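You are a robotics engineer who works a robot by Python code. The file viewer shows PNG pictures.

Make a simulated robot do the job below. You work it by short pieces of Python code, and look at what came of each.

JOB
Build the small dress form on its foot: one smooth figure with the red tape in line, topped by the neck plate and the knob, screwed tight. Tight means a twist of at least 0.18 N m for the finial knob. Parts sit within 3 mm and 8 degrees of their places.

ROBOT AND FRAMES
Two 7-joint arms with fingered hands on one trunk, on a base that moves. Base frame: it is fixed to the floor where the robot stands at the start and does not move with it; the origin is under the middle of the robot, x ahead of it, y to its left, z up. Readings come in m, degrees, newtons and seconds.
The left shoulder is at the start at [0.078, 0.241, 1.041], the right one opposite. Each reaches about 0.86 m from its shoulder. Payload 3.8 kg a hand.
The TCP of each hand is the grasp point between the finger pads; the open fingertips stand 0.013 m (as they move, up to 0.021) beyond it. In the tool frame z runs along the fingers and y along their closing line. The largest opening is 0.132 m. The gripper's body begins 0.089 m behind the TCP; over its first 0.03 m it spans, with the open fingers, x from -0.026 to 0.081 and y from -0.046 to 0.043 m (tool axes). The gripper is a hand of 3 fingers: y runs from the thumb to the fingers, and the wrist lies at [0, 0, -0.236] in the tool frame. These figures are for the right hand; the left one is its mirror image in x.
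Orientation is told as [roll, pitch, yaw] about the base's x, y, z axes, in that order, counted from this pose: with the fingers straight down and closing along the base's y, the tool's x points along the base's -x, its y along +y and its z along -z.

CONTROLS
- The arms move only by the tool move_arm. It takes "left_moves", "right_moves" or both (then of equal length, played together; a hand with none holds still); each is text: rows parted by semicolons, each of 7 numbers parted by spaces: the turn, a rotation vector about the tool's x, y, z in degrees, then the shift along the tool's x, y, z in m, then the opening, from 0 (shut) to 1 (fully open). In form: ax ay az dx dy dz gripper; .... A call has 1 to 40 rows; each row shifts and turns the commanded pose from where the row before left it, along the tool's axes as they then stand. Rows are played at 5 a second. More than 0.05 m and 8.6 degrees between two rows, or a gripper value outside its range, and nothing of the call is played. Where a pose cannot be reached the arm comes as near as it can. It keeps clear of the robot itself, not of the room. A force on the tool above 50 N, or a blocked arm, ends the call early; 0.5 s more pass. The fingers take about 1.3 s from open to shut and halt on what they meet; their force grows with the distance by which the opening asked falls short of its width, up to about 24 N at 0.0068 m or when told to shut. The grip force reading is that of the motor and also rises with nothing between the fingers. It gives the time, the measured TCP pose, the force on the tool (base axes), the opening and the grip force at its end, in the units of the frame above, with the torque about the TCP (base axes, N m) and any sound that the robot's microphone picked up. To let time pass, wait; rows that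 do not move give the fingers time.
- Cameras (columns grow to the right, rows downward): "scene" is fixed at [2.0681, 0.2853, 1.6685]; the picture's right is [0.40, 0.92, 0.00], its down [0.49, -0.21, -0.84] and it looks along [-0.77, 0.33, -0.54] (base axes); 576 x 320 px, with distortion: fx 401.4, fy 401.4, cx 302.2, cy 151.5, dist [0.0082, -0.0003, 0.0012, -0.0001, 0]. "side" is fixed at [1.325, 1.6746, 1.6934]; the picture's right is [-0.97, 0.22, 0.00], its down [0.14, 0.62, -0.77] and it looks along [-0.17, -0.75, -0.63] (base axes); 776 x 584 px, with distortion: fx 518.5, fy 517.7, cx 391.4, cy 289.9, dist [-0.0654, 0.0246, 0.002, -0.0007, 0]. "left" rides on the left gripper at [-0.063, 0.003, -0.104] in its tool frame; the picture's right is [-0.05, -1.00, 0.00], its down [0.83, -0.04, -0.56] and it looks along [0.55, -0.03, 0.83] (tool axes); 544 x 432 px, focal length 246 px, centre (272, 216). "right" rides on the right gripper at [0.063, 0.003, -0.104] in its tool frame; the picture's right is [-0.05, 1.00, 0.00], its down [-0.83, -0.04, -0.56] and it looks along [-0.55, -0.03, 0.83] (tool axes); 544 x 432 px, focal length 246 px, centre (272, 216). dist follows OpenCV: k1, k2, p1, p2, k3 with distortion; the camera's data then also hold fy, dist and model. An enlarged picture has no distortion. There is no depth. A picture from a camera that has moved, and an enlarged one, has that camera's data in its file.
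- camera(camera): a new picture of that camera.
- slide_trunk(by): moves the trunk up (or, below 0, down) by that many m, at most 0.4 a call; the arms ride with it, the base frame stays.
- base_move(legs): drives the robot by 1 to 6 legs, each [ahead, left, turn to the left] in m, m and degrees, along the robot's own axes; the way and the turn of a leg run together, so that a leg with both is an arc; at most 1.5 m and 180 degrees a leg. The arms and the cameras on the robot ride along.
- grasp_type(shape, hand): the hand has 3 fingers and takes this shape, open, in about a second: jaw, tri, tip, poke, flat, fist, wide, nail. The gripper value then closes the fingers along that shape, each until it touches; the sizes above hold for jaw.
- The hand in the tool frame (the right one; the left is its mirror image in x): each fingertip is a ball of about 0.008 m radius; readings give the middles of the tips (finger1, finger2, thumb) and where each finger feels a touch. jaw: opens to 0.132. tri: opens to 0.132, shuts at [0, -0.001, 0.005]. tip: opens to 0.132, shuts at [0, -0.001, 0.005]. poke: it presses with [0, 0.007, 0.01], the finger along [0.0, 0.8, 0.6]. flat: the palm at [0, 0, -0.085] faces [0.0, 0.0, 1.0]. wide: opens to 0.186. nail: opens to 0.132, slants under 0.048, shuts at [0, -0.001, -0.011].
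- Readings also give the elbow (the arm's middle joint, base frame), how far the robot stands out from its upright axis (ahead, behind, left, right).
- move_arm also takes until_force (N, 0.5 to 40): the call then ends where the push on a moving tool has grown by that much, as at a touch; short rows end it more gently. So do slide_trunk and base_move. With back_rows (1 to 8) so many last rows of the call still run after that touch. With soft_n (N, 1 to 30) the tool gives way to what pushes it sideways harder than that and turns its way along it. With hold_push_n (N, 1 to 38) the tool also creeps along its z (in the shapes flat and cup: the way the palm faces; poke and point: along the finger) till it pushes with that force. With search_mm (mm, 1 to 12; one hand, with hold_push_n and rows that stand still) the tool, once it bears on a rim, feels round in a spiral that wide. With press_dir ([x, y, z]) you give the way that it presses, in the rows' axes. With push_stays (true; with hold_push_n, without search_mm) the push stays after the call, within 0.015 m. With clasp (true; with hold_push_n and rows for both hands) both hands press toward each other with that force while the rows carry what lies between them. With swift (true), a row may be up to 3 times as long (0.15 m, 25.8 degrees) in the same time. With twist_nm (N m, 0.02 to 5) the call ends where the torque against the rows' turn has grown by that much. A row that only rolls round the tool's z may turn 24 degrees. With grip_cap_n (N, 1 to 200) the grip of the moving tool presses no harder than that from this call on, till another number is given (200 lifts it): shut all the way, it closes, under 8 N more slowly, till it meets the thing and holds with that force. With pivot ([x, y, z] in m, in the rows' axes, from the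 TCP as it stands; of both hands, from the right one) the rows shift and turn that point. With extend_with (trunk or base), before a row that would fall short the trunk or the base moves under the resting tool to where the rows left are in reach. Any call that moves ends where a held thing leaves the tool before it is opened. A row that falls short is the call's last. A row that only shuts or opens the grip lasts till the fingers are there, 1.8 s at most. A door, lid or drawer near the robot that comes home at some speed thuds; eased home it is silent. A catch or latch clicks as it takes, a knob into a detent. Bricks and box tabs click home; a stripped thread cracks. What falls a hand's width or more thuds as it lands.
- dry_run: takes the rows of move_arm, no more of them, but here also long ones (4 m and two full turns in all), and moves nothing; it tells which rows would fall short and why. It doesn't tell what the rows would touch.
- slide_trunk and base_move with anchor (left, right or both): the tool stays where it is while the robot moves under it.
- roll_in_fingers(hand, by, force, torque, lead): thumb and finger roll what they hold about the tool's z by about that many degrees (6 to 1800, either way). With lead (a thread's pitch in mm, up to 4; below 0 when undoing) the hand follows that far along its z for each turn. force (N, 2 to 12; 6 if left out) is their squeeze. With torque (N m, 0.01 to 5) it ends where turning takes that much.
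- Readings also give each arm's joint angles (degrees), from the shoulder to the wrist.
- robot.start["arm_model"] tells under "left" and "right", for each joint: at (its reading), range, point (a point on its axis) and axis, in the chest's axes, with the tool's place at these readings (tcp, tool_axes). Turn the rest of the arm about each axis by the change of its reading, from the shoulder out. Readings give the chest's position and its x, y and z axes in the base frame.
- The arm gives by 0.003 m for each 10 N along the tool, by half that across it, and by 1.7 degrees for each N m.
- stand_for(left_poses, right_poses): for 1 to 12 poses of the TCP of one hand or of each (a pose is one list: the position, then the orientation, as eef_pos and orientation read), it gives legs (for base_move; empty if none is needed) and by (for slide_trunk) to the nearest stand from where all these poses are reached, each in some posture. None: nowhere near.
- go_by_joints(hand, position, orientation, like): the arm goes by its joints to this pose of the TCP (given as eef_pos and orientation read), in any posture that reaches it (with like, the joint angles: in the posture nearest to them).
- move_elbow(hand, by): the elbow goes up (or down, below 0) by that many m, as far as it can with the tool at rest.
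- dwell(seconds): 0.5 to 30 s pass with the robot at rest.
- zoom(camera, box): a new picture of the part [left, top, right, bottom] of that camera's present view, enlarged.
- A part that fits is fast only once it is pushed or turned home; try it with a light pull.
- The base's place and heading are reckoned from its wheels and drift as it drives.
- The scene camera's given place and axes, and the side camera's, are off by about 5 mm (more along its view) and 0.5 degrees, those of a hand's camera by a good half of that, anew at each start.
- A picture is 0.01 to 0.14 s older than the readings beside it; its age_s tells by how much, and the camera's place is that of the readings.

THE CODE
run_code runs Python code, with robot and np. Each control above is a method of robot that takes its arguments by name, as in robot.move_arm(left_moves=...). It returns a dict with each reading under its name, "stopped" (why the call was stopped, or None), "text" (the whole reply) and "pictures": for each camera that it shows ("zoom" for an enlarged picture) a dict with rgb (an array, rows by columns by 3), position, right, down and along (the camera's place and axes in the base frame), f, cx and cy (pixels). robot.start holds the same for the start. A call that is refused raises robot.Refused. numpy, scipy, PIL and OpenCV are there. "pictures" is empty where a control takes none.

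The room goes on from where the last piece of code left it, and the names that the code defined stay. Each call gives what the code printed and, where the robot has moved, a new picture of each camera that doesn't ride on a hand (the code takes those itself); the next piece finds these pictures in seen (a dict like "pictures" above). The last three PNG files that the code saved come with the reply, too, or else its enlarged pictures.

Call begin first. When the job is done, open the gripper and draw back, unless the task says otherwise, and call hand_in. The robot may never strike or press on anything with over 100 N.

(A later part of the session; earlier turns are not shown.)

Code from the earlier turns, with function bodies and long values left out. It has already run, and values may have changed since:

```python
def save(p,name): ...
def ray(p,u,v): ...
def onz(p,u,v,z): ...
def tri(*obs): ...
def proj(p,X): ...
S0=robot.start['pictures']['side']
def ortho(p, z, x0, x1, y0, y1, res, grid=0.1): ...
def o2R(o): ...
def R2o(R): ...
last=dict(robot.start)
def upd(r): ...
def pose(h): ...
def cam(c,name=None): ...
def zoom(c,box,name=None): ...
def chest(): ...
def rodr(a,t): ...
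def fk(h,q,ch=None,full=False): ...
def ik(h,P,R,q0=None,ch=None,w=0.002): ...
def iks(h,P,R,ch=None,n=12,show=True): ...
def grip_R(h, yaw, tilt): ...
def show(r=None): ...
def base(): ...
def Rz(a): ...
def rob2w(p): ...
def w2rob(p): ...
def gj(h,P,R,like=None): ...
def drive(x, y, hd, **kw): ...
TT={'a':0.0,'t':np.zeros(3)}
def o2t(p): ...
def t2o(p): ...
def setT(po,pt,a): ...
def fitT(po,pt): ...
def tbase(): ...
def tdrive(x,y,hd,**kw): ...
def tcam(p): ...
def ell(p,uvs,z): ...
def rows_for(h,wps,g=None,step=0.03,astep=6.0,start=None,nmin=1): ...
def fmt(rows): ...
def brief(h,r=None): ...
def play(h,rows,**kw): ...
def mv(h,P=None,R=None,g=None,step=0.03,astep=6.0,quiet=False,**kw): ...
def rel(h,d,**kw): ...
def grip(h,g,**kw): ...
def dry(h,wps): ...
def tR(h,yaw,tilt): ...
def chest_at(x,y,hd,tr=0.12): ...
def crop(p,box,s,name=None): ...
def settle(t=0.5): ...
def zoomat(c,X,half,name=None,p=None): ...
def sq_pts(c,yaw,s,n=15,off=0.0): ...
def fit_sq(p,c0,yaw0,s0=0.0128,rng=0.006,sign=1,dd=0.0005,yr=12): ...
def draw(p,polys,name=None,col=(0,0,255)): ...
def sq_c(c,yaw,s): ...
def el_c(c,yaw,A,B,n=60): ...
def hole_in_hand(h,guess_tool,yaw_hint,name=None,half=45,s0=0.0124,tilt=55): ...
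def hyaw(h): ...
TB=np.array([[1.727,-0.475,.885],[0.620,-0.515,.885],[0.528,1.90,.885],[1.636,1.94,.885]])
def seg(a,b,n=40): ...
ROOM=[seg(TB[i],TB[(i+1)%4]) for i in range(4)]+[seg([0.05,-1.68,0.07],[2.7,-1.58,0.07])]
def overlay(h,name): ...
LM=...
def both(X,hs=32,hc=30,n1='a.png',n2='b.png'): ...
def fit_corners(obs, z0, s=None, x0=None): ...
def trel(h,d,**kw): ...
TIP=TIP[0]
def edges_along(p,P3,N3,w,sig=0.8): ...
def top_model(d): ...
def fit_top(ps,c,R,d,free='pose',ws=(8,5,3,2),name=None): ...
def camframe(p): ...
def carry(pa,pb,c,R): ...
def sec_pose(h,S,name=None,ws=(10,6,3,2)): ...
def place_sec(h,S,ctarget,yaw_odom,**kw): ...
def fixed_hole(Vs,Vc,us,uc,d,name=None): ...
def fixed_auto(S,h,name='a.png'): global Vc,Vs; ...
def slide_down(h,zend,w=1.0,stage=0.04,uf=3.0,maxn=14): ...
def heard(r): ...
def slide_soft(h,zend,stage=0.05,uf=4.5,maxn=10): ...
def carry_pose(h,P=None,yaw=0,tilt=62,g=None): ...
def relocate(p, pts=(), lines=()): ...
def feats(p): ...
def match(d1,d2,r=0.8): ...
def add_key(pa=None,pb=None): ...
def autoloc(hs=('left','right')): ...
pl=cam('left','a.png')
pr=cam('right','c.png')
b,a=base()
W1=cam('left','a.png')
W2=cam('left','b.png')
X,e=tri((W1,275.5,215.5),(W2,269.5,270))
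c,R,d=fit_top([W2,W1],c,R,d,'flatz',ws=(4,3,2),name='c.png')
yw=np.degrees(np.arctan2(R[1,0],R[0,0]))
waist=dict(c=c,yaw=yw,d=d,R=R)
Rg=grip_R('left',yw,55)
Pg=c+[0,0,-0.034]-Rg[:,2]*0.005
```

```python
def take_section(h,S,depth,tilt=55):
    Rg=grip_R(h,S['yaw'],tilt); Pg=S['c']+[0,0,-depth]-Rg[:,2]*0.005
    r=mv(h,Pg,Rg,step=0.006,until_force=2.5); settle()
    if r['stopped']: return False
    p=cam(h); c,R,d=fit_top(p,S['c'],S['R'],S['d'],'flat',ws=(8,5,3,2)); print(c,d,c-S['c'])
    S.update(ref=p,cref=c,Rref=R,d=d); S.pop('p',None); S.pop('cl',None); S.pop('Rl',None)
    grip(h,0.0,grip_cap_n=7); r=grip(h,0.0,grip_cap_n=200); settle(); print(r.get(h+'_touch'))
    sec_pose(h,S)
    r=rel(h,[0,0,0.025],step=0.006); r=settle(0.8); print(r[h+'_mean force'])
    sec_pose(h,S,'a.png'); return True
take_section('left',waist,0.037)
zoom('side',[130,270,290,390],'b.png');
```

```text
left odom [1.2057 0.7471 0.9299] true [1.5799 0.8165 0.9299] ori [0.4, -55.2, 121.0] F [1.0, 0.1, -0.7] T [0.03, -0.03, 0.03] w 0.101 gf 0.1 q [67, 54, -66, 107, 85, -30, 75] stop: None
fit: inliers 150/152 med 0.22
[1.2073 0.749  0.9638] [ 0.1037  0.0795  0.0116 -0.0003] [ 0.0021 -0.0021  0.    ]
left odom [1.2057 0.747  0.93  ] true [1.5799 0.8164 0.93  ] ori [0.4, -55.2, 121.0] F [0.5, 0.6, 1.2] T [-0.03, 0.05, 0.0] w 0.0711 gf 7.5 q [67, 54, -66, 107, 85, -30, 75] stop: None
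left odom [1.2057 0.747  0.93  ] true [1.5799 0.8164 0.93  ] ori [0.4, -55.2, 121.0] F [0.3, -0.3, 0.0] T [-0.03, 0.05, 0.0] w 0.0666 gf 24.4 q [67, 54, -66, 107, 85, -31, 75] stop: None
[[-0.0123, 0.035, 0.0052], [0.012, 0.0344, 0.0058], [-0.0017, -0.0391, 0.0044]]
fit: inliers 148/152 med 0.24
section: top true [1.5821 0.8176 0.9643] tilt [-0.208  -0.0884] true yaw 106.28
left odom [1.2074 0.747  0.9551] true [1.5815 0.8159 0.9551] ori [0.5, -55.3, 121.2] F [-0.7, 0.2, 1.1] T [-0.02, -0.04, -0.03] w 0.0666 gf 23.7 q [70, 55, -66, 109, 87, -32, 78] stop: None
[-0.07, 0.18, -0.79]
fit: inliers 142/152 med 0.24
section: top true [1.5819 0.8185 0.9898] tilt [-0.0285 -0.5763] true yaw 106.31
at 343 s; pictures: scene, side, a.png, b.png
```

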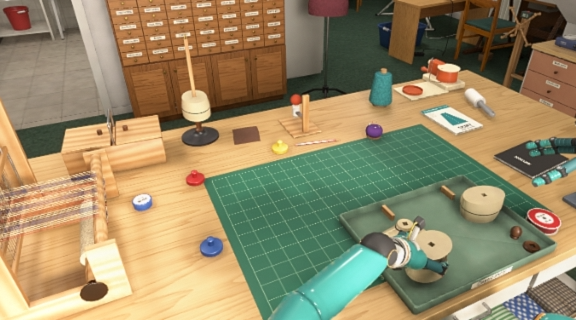

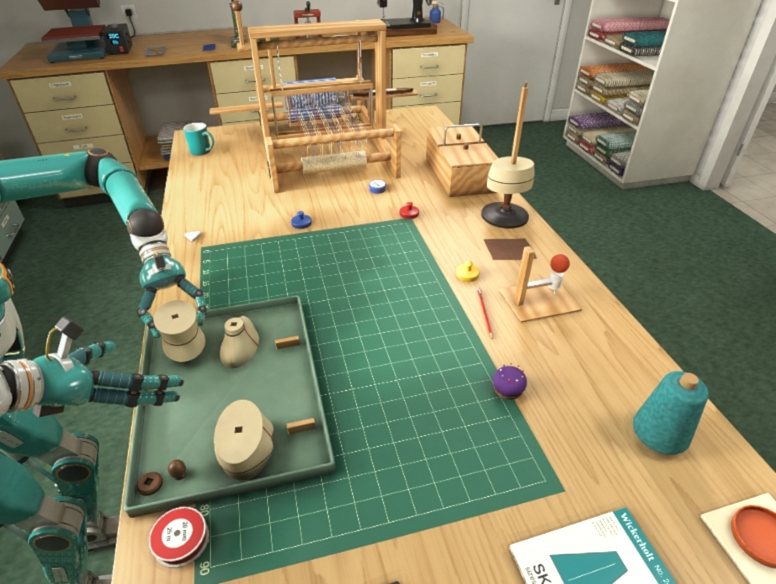

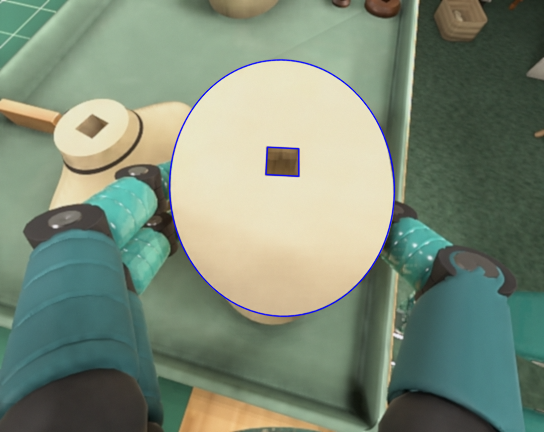

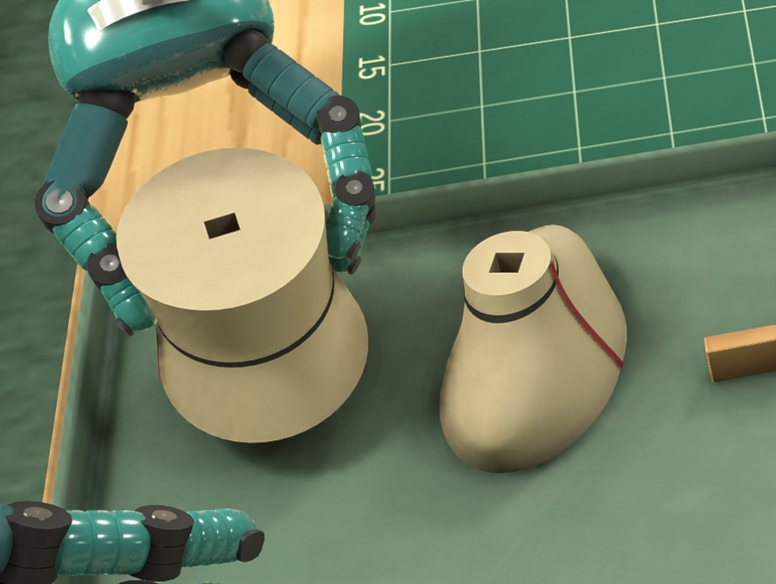

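```python
rel('left',[0,0,0.17],step=0.02)
b,a=base()
mv('left',rob2w([0.5,0.3,1.15]),grip_R('left',a-30,55),step=0.02,astep=4)
tdrive(2.02,1.08,180)
mv('right',t2o([1.458,1.14,1.08]),tR('right',-91,55)); settle()
U1=cam('right','a.png')
mv('right',t2o([1.458,1.08,1.03]),tR('right',-91,55)); settle()
U2=cam('right','b.png')
zoom('scene',[430,160,550,240],'c.png');
```

```text
left odom [1.2063 0.7461 1.1259] true [1.5802 0.8154 1.1259] ori [0.3, -55.1, 121.2] F [0.2, 0.0, -1.5] T [0.01, 0.05, 0.02] w 0.0666 gf 23.7 q [84, 60, -55, 110, 101, -46, 83] stop: None
left odom [1.2725 0.4328 1.1501] true [1.5639 0.4956 1.1501] ori [-0.7, -55.0, 166.0] F [0.2, -0.6, -0.6] T [0.0, -0.01, -0.04] w 0.0665 gf 24.4 q [67, 109, -49, 121, 104, -33, 97] stop: None
drive -> [1.5653, 1.1058, -164.1] None
  true (array([2.0194, 1.071 ]), np.float64(-178.9521955317079))
right odom [1.0057 1.0264 1.0757] true [1.4582 1.1377 1.0757] ori [0.0, 55.1, 103.9] F [-0.2, 1.0, 0.7] T [-0.02, 0.02, 0.0] w 0.1317 gf 0.1 q [73, 49, -38, 76, 115, -74, 37] stop: None
   MISS [ 0.0008 -0.0022 -0.0043] 0.1
right odom [1.0204 0.9705 1.0341] true [1.4581 1.0799 1.0341] ori [0.1, 55.1, 103.9] F [-0.1, 0.3, 0.3] T [-0.01, 0.0, 0.0] w 0.1317 gf 0.1 q [72, 42, -41, 76, 110, -68, 38] stop: None
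   MISS [ 0.0001 -0.0001  0.0041] 0.1
at 357 s; pictures: scene, side, a.png, b.png, c.png
```

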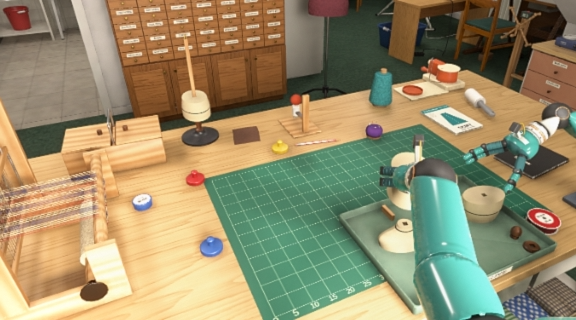

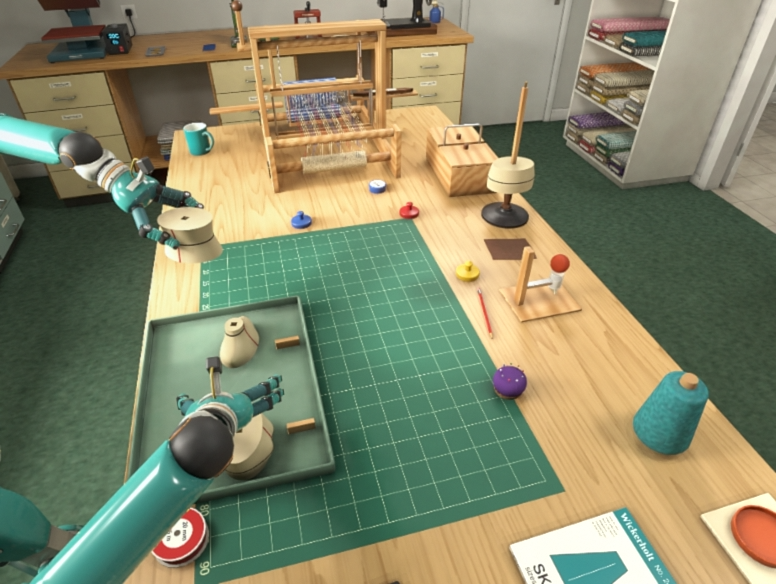

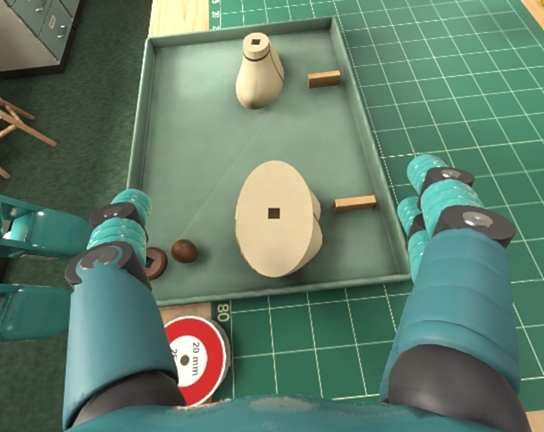

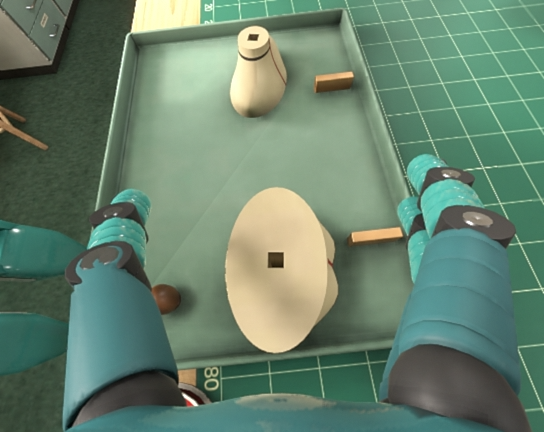

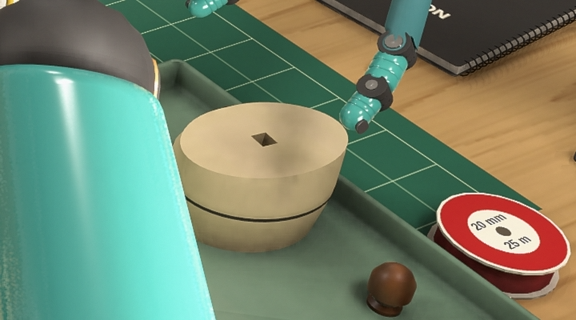

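```python
X,e=tri((U1,274,213),(U2,276,260)); print(X,e,o2t(X))
c,R,d=fit_top(U2,X,Rz(-91-TT['a']),[0.127,0.078,0.012,0],'flat'); print(c,d)
c,R,d=fit_top([U2,U1],c,R,d,'flatz',ws=(4,3,2),name='c.png'); yw=np.degrees(np.arctan2(R[1,0],R[0,0])); print(c,d,yw,yw+TT['a'])
for uv in [(333,263),(338,288),(334,243)]: print(Rz(-yw)@(onz(U2,*uv,c[2]-0.038)-c))
bust=dict(c=c,yaw=yw,d=d,R=R)
Rg=grip_R('right',yw,55); off=Rz(yw)@[0,-0.003,0]; Pg=c+off+[0,0,-0.036]-Rg[:,2]*0.005
mv('right',Pg+[0,0,0.07],Rg,g=0.88); grip('right',0.88)
mv('right',Pg+[0,0,0.02],Rg,step=0.008,until_force=2.5); settle(); brief('right')
U3=cam('right','a.png')
zoom('scene',[430,160,550,240],'b.png');
```

```text
[1.0204 0.9797 0.9455] [0.0008, 0.0008] [1.4605 1.0888 0.9455]
fit: inliers 147/152 med 0.19
[1.0204 0.9795 0.9455] [ 0.133   0.0823  0.012  -0.0004]
fit: inliers 209/304 med 0.42
[1.0213 0.9795 0.9443] [ 0.1337  0.083   0.0108 -0.0011] -78.6378837150569 -93.49007924676481
[ 0.0048 -0.0551 -0.038 ]
[-0.0182 -0.0579 -0.038 ]
[ 0.0245 -0.0575 -0.038 ]
right odom [1.0147 0.9839 0.9802] true [1.456  1.0943 0.9802] ori [0.1, 55.1, 101.7] F [0.2, -0.6, -0.1] T [0.01, 0.01, -0.01] w 0.1194 gf 12.8 q [66, 42, -42, 77, 108, -64, 35] stop: None
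   MISS [-0.0028  0.001  -0.0009] 0.3
right odom [1.0165 0.9842 0.9787] true [1.4578 1.0942 0.9787] ori [-0.1, 55.0, 101.4] F [-0.2, 0.1, -0.6] T [0.02, 0.01, 0.0] w 0.1142 gf 0.2 q [66, 42, -42, 77, 108, -64, 36] stop: None
right odom [1.0172 0.9842 0.9329] true [1.4585 1.094  0.9329] ori [0.0, 55.1, 101.2] F [-0.5, -0.3, 0.0] T [-0.01, 0.0, 0.01] w 0.115 gf 0.1 q [62, 40, -43, 74, 108, -61, 31] stop: None
right odom [1.0171 0.9843 0.933 ] true [1.4584 1.0941 0.933 ] ori [0.0, 55.1, 101.2] F [-0.7, -0.8, -0.9] T [-0.03, 0.01, 0.01] w 0.115 gf 0.1 q [62, 40, -43, 74, 108, -61, 31] stop: None
at 362 s; pictures: scene, side, c.png, a.png, b.png
```

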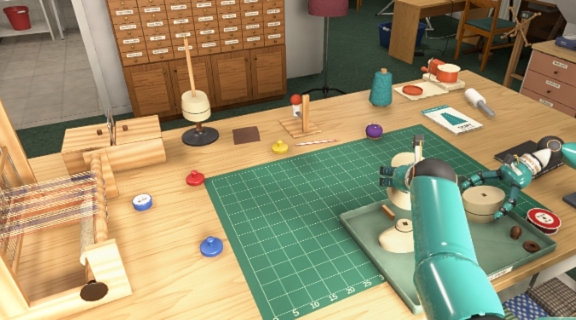

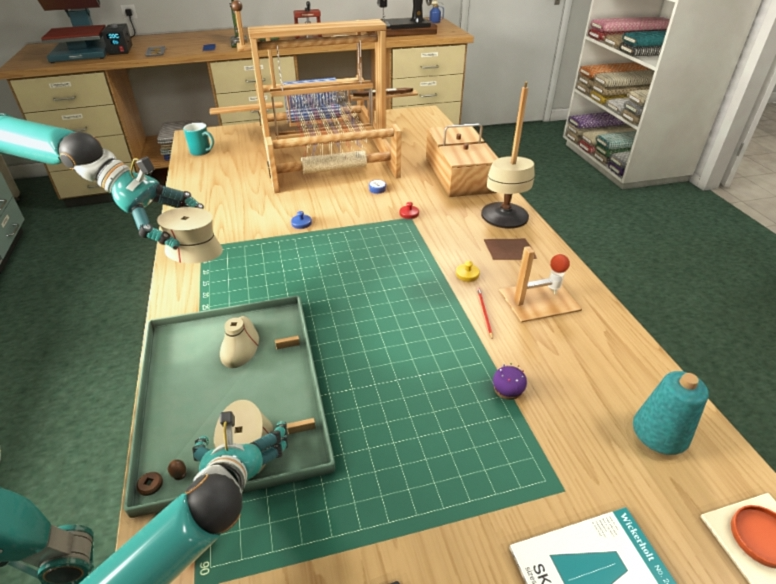

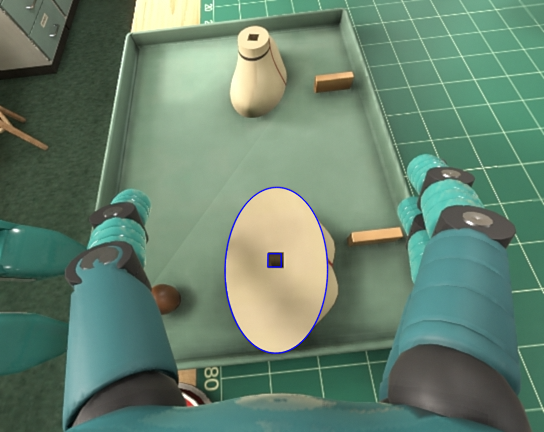

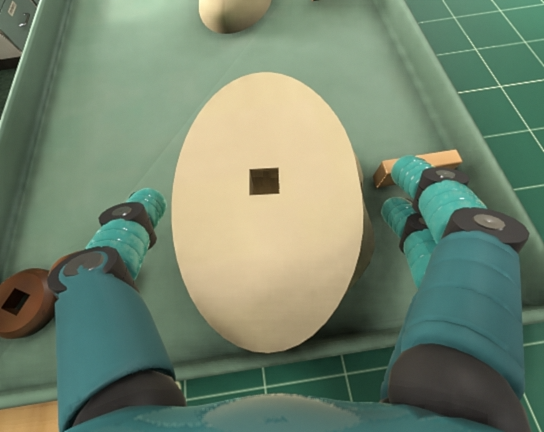

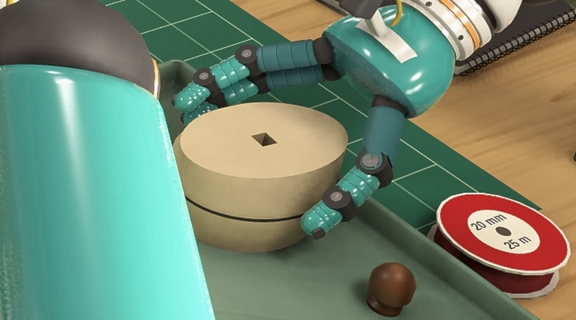

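```python
settle(1.0); U3=cam('right')
X,e=tri((U3,264,181),(U2,276,260)); print(X,e)
X=onz(U3,264,181,0.953)
c,R,d=fit_top(U3,X,Rz(yw),[0.127,0.078,0.012,0],'flat'); print(c,d)
c2,R2,d2=fit_top(U2,onz(U2,276,260,0.953),Rz(yw),[0.127,0.078,0.012,0],'flat'); print(c2,d2)
yw=np.degrees(np.arctan2(R[1,0],R[0,0])); print(yw)
for uv in [(333,263),(338,288),(334,243)]: print(Rz(-yw)@(onz(U2,*uv,c[2]-0.038)-c2))
```

```text
[1.02   0.9807 0.9503] [0.0007, 0.0007]
fit: inliers 147/152 med 0.18
[1.0204 0.9822 0.953 ] [ 0.1266  0.0782  0.0119 -0.0004]
fit: inliers 147/152 med 0.19
[1.0198 0.9809 0.953 ] [ 0.1279  0.0792  0.0116 -0.0004]
-78.75734081106673
[ 0.005  -0.0521 -0.038 ]
[-0.0172 -0.0549 -0.038 ]
[ 0.024  -0.0545 -0.038 ]
at 363 s; pictures: scene, side
```

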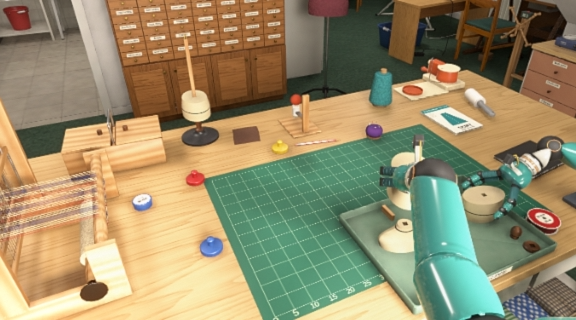

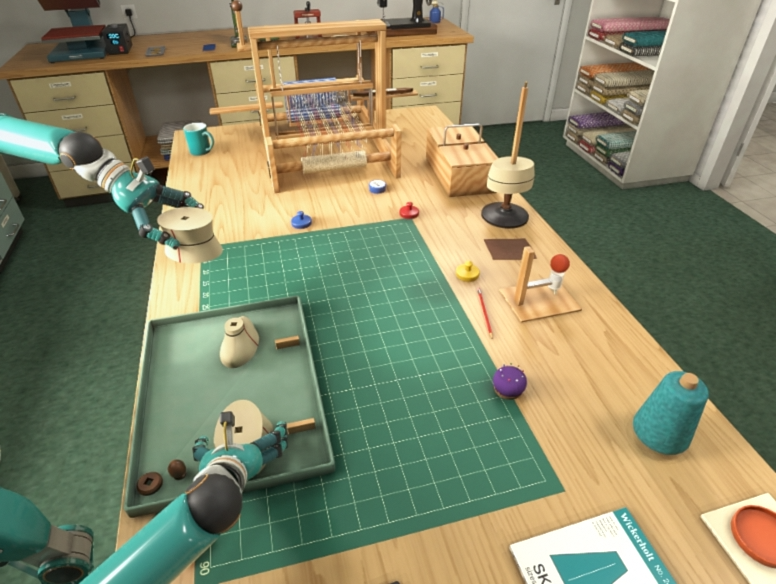

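```python
print('rest block',Rz(-yw)@(onz(U3,384,163,0.906)-c))
bust=dict(c=c,yaw=yw,d=d,R=R)
def take_section(h,S,depth,tilt=55,off=(0,0),g=None):
    Rg=grip_R(h,S['yaw'],tilt); Pg=S['c']+Rz(S['yaw'])@np.r_[off,0]+[0,0,-depth]-Rg[:,2]*0.005
    r=mv(h,Pg,Rg,step=0.005,until_force=2.5,g=g); settle(0.8)
    if r['stopped']: return False
    p=cam(h); c,R,d=fit_top(p,S['c'],S['R'],S['d'],'flat',ws=(8,5,3,2)); print(c,d,c-S['c'])
    S.update(ref=p,cref=c,Rref=R,d=d); S.pop('p',None); S.pop('cl',None); S.pop('Rl',None)
    grip(h,0.0,grip_cap_n=7); r=grip(h,0.0,grip_cap_n=200); settle(); print(r.get(h+'_touch'))
    sec_pose(h,S)
    r=rel(h,[0,0,0.025],step=0.006); r=settle(0.8); print(r[h+'_mean force'])
    sec_pose(h,S,'a.png'); return True
take_section('right',bust,0.036,off=(0,-0.005),g=0.85)
zoom('scene',[430,150,550,230],'b.png');
```

```text
rest block [ 0.035 -0.074 -0.047]
right odom [1.0165 0.9853 0.9185] true [1.4581 1.0952 0.9185] ori [0.0, 55.1, 101.2] F [0.0, -0.3, 0.4] T [0.0, 0.01, -0.03] w 0.1094 gf 0.0 q [62, 40, -43, 73, 107, -61, 29] stop: None
fit: inliers 145/152 med 0.23
[1.0199 0.9833 0.953 ] [ 0.1253  0.0772  0.0119 -0.0005] [-0.0005  0.0012  0.    ]
right odom [1.0163 0.9854 0.9184] true [1.4579 1.0954 0.9184] ori [-0.1, 55.1, 101.2] F [-0.2, -0.4, 0.5] T [-0.01, 0.03, -0.01] w 0.0882 gf 7.0 q [62, 40, -43, 73, 107, -61, 29] stop: None
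right odom [1.0166 0.9853 0.9185] true [1.4582 1.0952 0.9185] ori [-0.1, 55.0, 101.2] F [0.8, 0.4, -0.4] T [0.0, 0.01, 0.03] w 0.0845 gf 24.4 q [62, 40, -43, 73, 107, -61, 29] stop: None
[[0.01, 0.0456, 0.0057], [-0.0096, 0.0443, 0.0038], [0.0013, -0.0489, 0.0009]]
fit: inliers 137/152 med 0.23
section: top true [1.4606 1.0923 0.9532] tilt [-0.3921 -0.3008] true yaw -93.84
right odom [1.0147 0.9842 0.9444] true [1.4561 1.0946 0.9444] ori [0.1, 55.1, 101.1] F [0.1, -0.2, -0.9] T [0.02, -0.01, 0.01] w 0.0834 gf 23.6 q [63, 41, -43, 75, 107, -62, 32] stop: None
[-0.13, 0.32, -0.87]
fit: inliers 146/152 med 0.25
section: top true [1.4604 1.0904 0.9792] tilt [-0.2464 -1.3519] true yaw -93.86
at 369 s; pictures: scene, side, a.png, b.png
```

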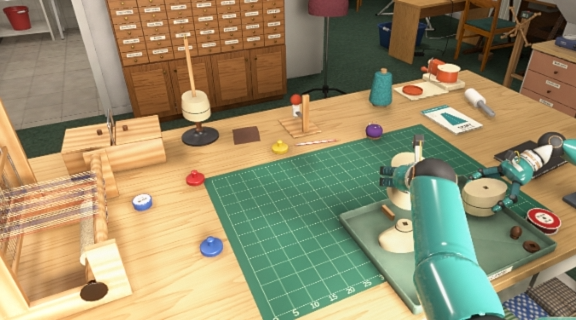

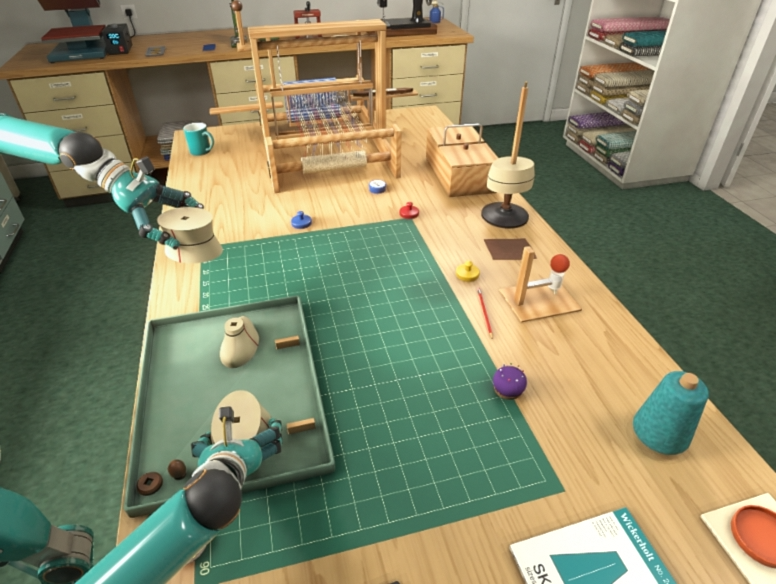

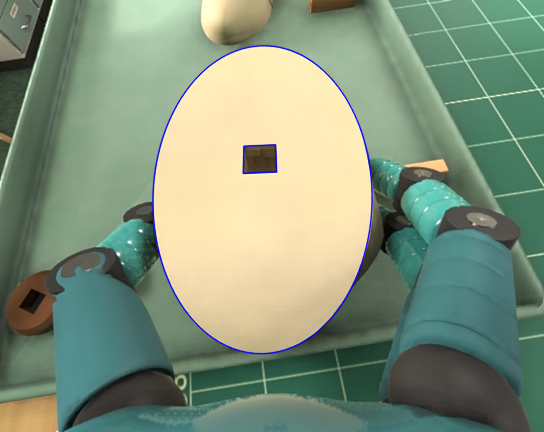

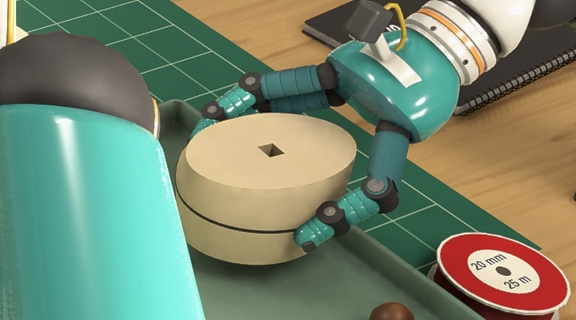

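```python
for i in range(2):
    settle(5); sec_pose('right',bust); print(last['right_grip_width'])
sec_pose('left',waist);
```

```text
fit: inliers 145/152 med 0.24
section: top true [1.4604 1.0903 0.9791] tilt [-0.2558 -1.3508] true yaw -93.87
0.0834
fit: inliers 147/152 med 0.25
section: top true [1.4604 1.0903 0.9791] tilt [-0.2238 -1.3627] true yaw -93.85
0.0834
fit: inliers 141/152 med 0.22
section: top true [1.526  0.7602 1.1843] tilt [ 0.2852 -1.3292] true yaw 150.78
at 379 s; pictures: scene, side
```

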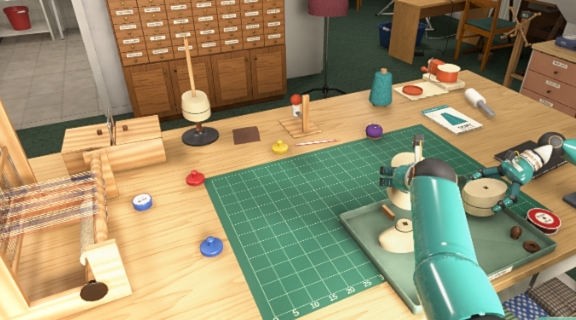

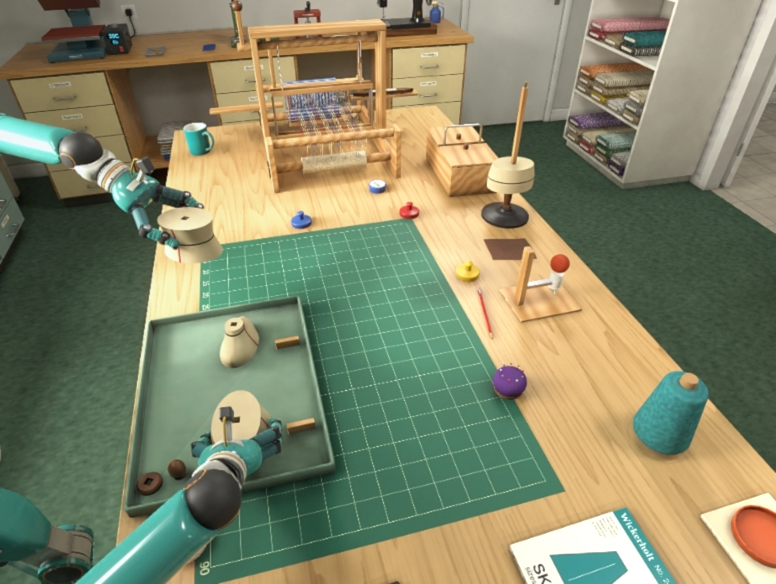

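```python
rel('right',[0,0,0.16],step=0.02)
tdrive(2.2,1.0,180)
carry_pose('right',[0.56,-0.18,1.12],yaw=3,tilt=72); carry_pose('left',[0.56,0.18,1.12],yaw=-3,tilt=72); show()
autoloc()
tdrive(2.2,1.0,-89)
tdrive(2.2,-0.7,-135)
tdrive(2.15,-0.85,-178)
tdrive(2.1,-1.0,-178)
pl=overlay('left','a.png'); pr=overlay('right','b.png')
```

```text
right odom [1.0136 0.9827 1.1053] true [1.4546 1.0934 1.1053] ori [-0.1, 55.0, 101.0] F [0.6, -0.7, -0.9] T [-0.02, 0.0, -0.03] w 0.0834 gf 24.2 q [77, 46, -39, 78, 111, -71, 46] stop: None
drive -> [1.7481, 1.0869, -165.1] None
  true (array([2.1913, 1.0059]), np.float64(-179.9521955317079))
right odom [1.1621 1.1159 1.1197] true [1.6323 1.1841 1.1197] ori [-0.4, 71.8, 17.5] F [0.9, 0.5, -0.3] T [0.0, -0.03, -0.01] w 0.0831 gf 24.3 q [42, 4, 2, 130, -4, -90, 96] stop: None
left odom [1.2534 0.7687 1.1195] true [1.6316 0.8251 1.1195] ori [0.5, -71.9, -168.4] F [0.4, 0.1, -0.3] T [0.01, -0.01, -0.01] w 0.0664 gf 23.9 q [43, 3, 1, 130, -5, -90, 96] stop: None
t 394.3 stopped None base [1.7483, 1.0869, -165.1] out [0.585, 0.28, 0.307, 0.305] trunk [-0.474, 0.007]
  left [1.2534, 0.7687, 1.1195] [0.5, -71.9, -168.4] F [0.4, 0.1, -0.3] T [0.01, -0.01, -0.01] w 0.0664 gf 23.9 q [42.6, 3.1, 1.0, 129.6, -4.9, -89.8, 96.2]
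  right [1.1613, 1.1148, 1.1197] [-0.4, 71.8, 17.5] F [0.0, 0.3, -0.3] T [0.02, 0.01, -0.02] w 0.0831 gf 24.1 q [42.5, 4.3, 1.8, 130.2, -3.5, -90.6, 96.6]
autoloc shift [-0.0059 -0.0016 -0.9229] inliers 18 29 (array([2.1856, 1.0042]), np.float64(179.12487475011756))
drive -> [1.7629, 1.0807, -73.7] None
  true (array([2.1979, 0.9943]), np.float64(-89.47512524988242))
drive -> [2.2268, -0.5219, -118.5] None
  true (array([ 2.2087, -0.6741]), np.float64(-134.27512524988242))
drive -> [2.2148, -0.7074, -162.6] None
  true (array([ 2.1467, -0.8493]), np.float64(-178.37512524988242))
drive -> [2.2099, -0.8597, -162.2] None
  true (array([ 2.1006, -0.9946]), np.float64(-177.9751252498824))
at 415 s; pictures: scene, side, a.png, b.png
```

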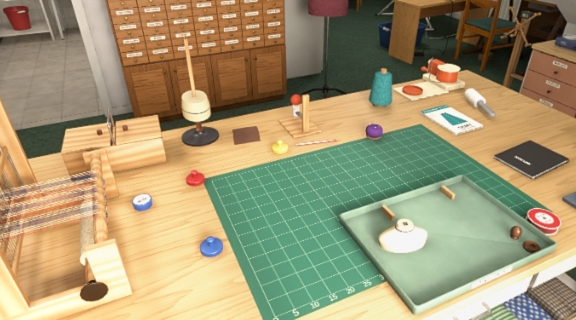

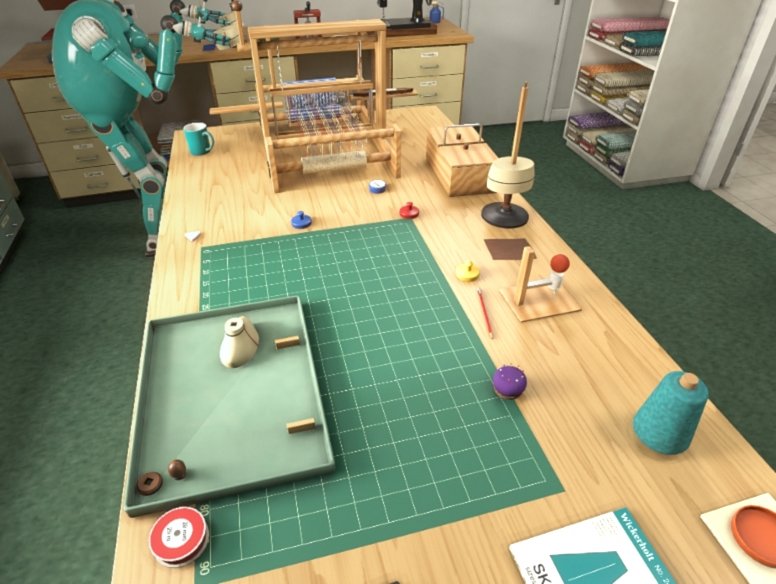

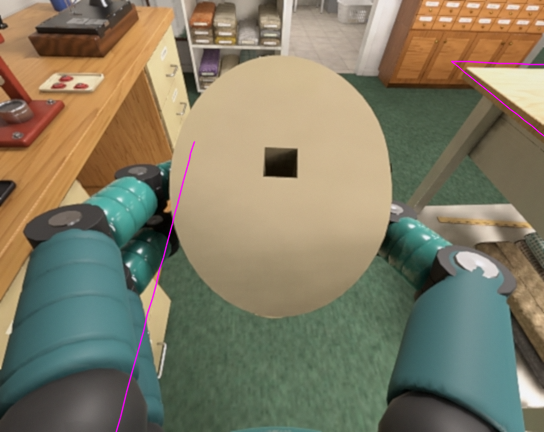

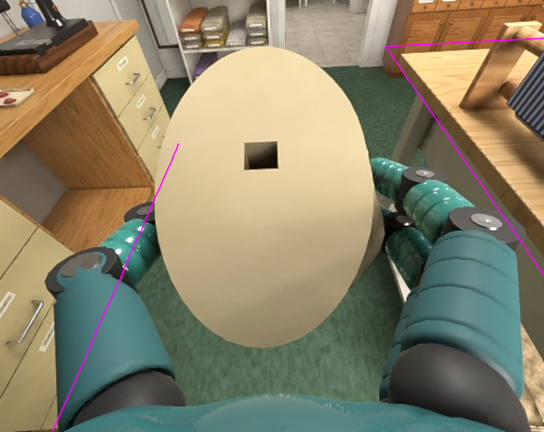

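```python
TB[1]=[0.619,-0.505,.885]; ROOM[:4]=[seg(TB[i],TB[(i+1)%4]) for i in range(4)]
print(tri((tcam(pl),465,68),(tcam(pr),398,54)))
relocate(pr,[((398,54),TB[1])],[((543,218),TB[0],TB[1]),((470,135),TB[0],TB[1])])
pl=overlay('left','a.png'); add_key()
tdrive(0.0,-1.07,92)
pr=overlay('right','b.png'); pl=overlay('left','c.png')
```

```text
(array([ 0.6661, -0.4814,  0.8779]), [0.0018, 0.0018])
shift [-0.1045 -0.0986 -3.4265] res [ 0.1 -0.1  0.   0.1] (array([ 1.9961, -1.0932]), np.float64(178.59834787586163))
key points 47
drive -> [0.4187, -1.4919, 110.2] None
  true (array([ 0.0966, -1.1011]), np.float64(90.99834787586167))
at 429 s; pictures: scene, side, a.png, b.png, c.png
```

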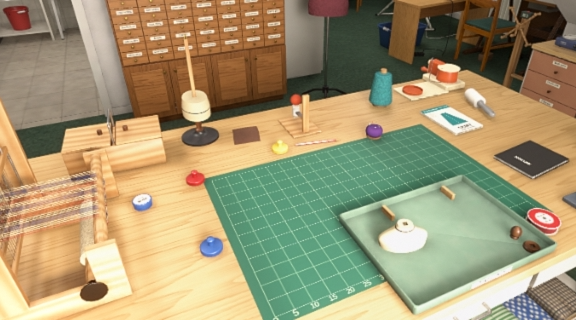

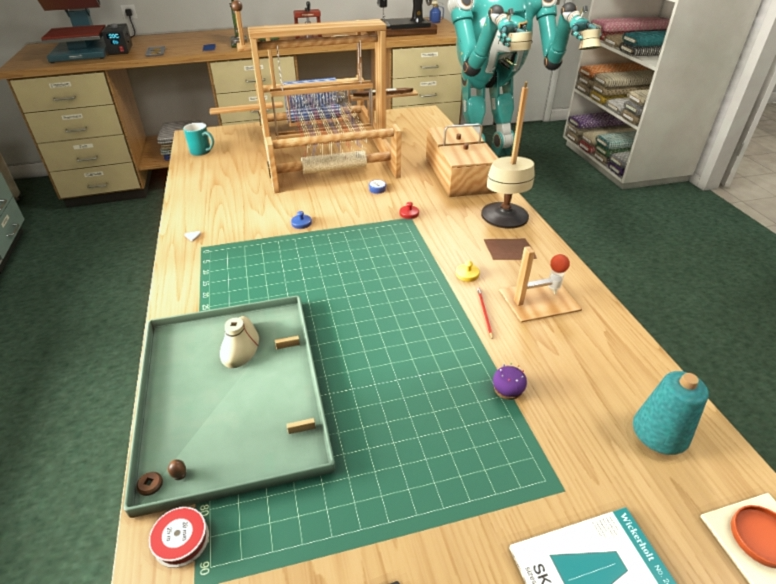

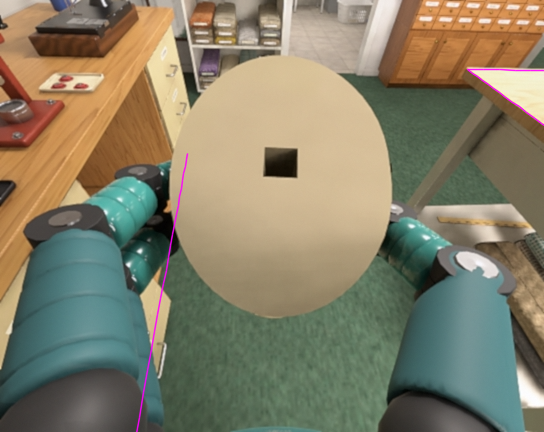

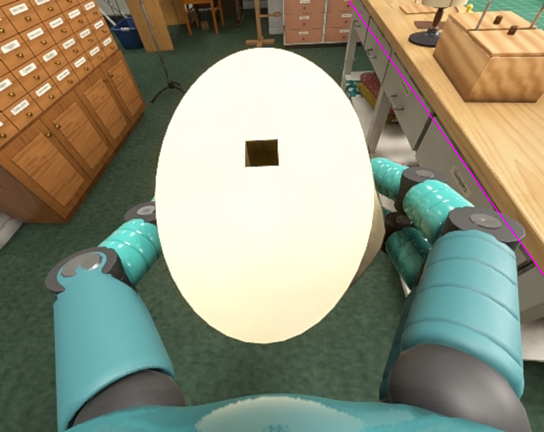

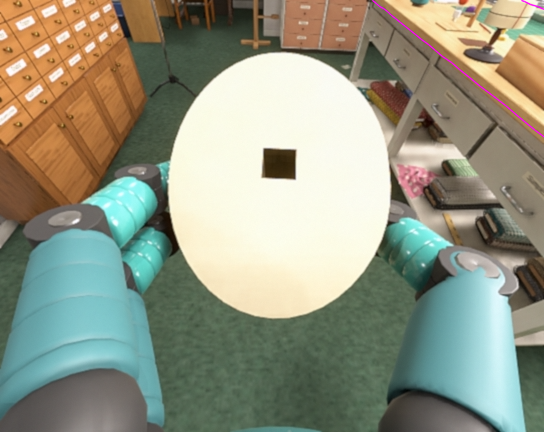

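```python
tdrive(-0.13,0.2,15)
b,a=base()
pl=cam('left','a.png'); pr=cam('right','b.png')
```

```text
drive -> [-0.2248, -0.3842, 34.8] None
  true (array([-0.1468,  0.1566]), np.float64(15.598347875861634))
at 439 s; pictures: scene, side, a.png, b.png
```

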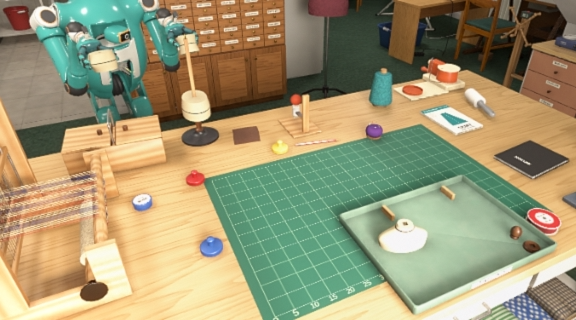

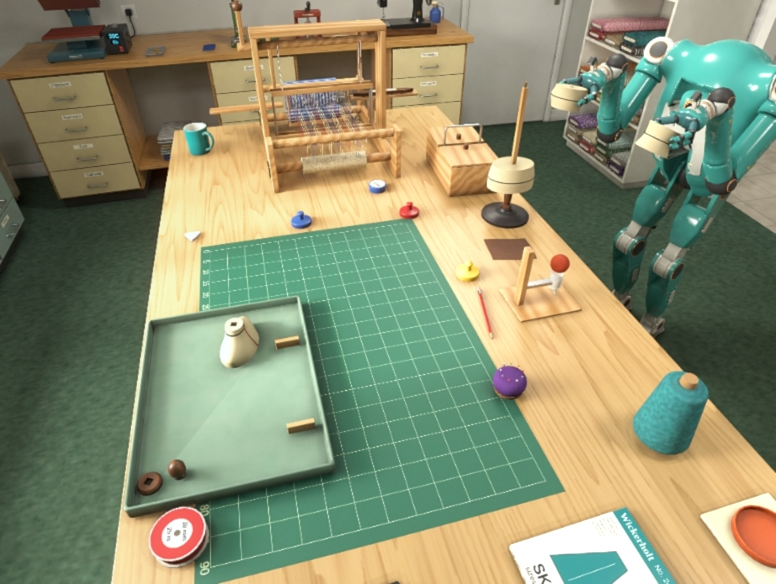

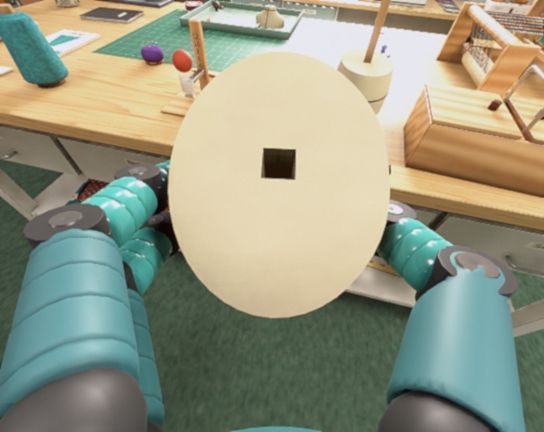

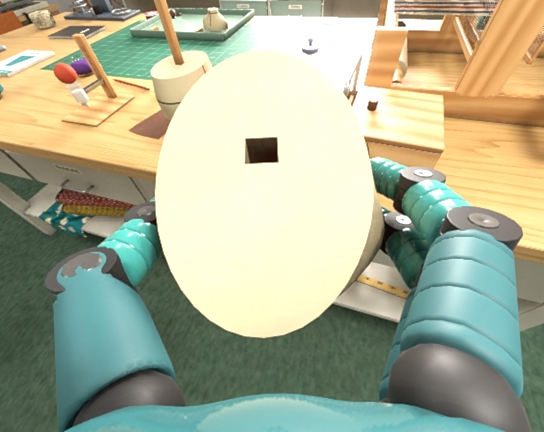

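```python
LM['hiptop']=np.array([0.6943,0.4524,1.055])
relocate(pl,[((182,60),LM['ball']),((195,20),LM['post']),((152,53),LM['pin']),((367,62),LM['hiptop']),((269,7),LM['neck'])])
add_key(pl,pr)
b,a=base()
for h in ('left','right'): upd(robot.move_elbow(hand=h,by=0.3))
mv('right',rob2w([0.48,-0.34,1.2]),grip_R('right',a+10,55),step=0.02,astep=4)
mv('left',rob2w([0.54,0.2,1.25]),grip_R('left',a-17,55),step=0.02,astep=4)
r=upd(robot.move_elbow(hand='left',by=0.2)); print(last['left_elbow'])
mv('left',rob2w([0.58,0.12,1.38]),grip_R('left',a-17,55),step=0.02,astep=4)
sec_pose('left',waist,'a.png'); sec_pose('right',bust,'b.png',ws=(14,10,6,3,2));
```

```text
shift [-0.0542  0.0182  1.8279] res [-0.4  1.  -0.9 -1.4 -1.   0.2  0.9 -0.9  1.8 -2.5] (array([-0.201 ,  0.1749]), np.float64(17.426290329561596))
key points 14
right odom [ 0.3639 -0.3898  1.1985] true [ 0.3591 -0.0063  1.1985] ori [0.3, 54.9, -135.1] F [0.1, 0.8, -0.3] T [-0.04, 0.0, 0.0] w 0.0822 gf 24.1 q [50, 115, -24, 126, 87, -44, 131] stop: None
left odom [0.1026 0.0896 1.2509] true [0.2529 0.5293 1.2509] ori [0.2, -54.9, 17.9] F [0.5, 0.0, 0.0] T [0.02, 0.0, 0.03] w 0.0646 gf 23.6 q [84, 76, -34, 116, 73, -78, 135] stop: None
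[-0.3777, 0.0446, 1.4394]
left odom [0.1851 0.0452 1.3804] true [0.3184 0.4623 1.3804] ori [0.1, -55.2, 17.6] F [0.1, 0.9, -0.1] T [-0.01, 0.02, -0.03] w 0.0647 gf 24.0 q [152, 65, -109, 89, 104, -53, 130] stop: None
fit: inliers 129/147 med 0.30
section: top true [0.3196 0.4598 1.4162] tilt [-5.7573  0.1522] true yaw -0.90
fit: inliers 133/151 med 0.22
section: top true [ 0.3648 -0.0009  1.2347] tilt [5.2482 3.9848] true yaw 27.41
at 453 s; pictures: scene, side, a.png, b.png
```

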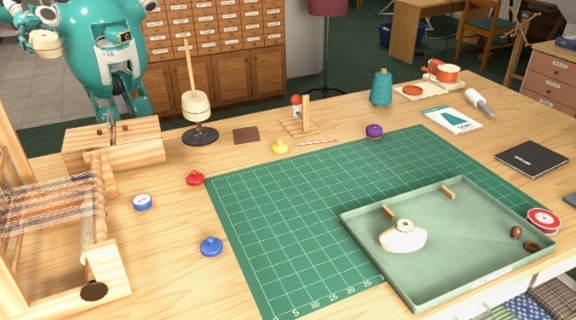

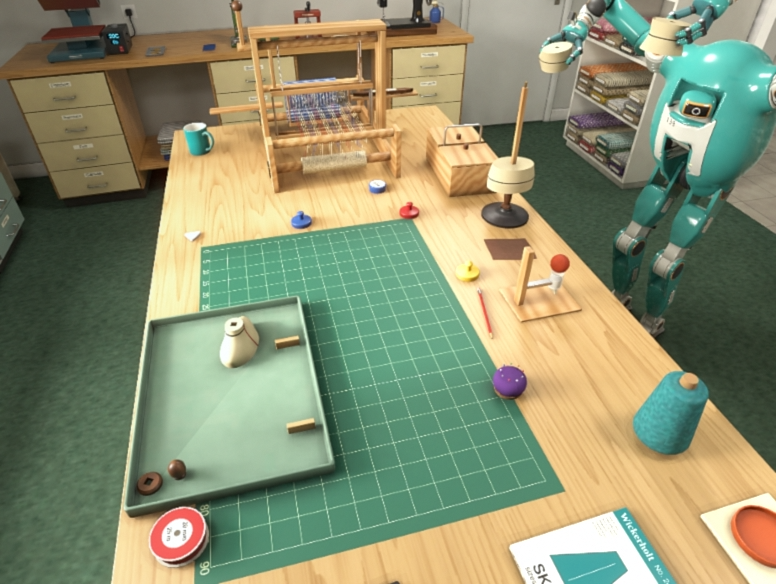

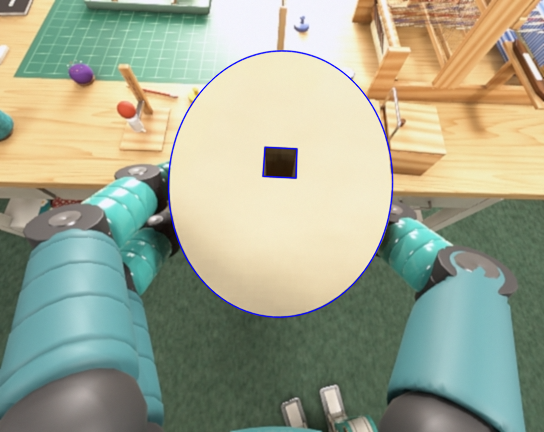

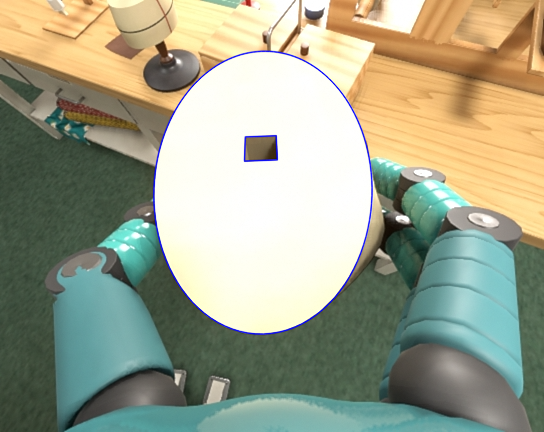

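```python
r=upd(robot.move_elbow(hand='left',by=-0.1))
tdrive(0.09,0.22,None)
sec_pose('left',waist)
place_sec('left',waist,t2o([0.6931,0.4532,1.385]),2.0-TT['a'],step=0.01,astep=2); settle(1.0)
sec_pose('left',waist); pl=waist['p']; save(pl,'c.png')
Vs,Vc=both(TIP+[0,0,0.05],45,42)
```

```text
drive -> [0.0328, -0.259, 35.5] None
  true (array([0.0822, 0.2174]), np.float64(18.126290329561584))
fit: inliers 125/140 med 0.29
section: top true [0.5968 0.5116 1.4159] tilt [-5.4782 -0.0757] true yaw 0.25
left odom [0.5418 0.1489 1.3503] true [0.6898 0.4547 1.3503] ori [2.8, -49.7, 18.3] F [0.4, -0.3, -0.4] T [0.0, 0.01, -0.01] w 0.0646 gf 24.1 q [122, 40, -62, 64, 75, -79, 126] stop: None
fit: inliers 126/142 med 0.25
section: top true [0.6939 0.453  1.3845] tilt [-0.1717 -0.1005] true yaw 1.85
at 461 s; pictures: scene, side, c.png, a.png, b.png
```

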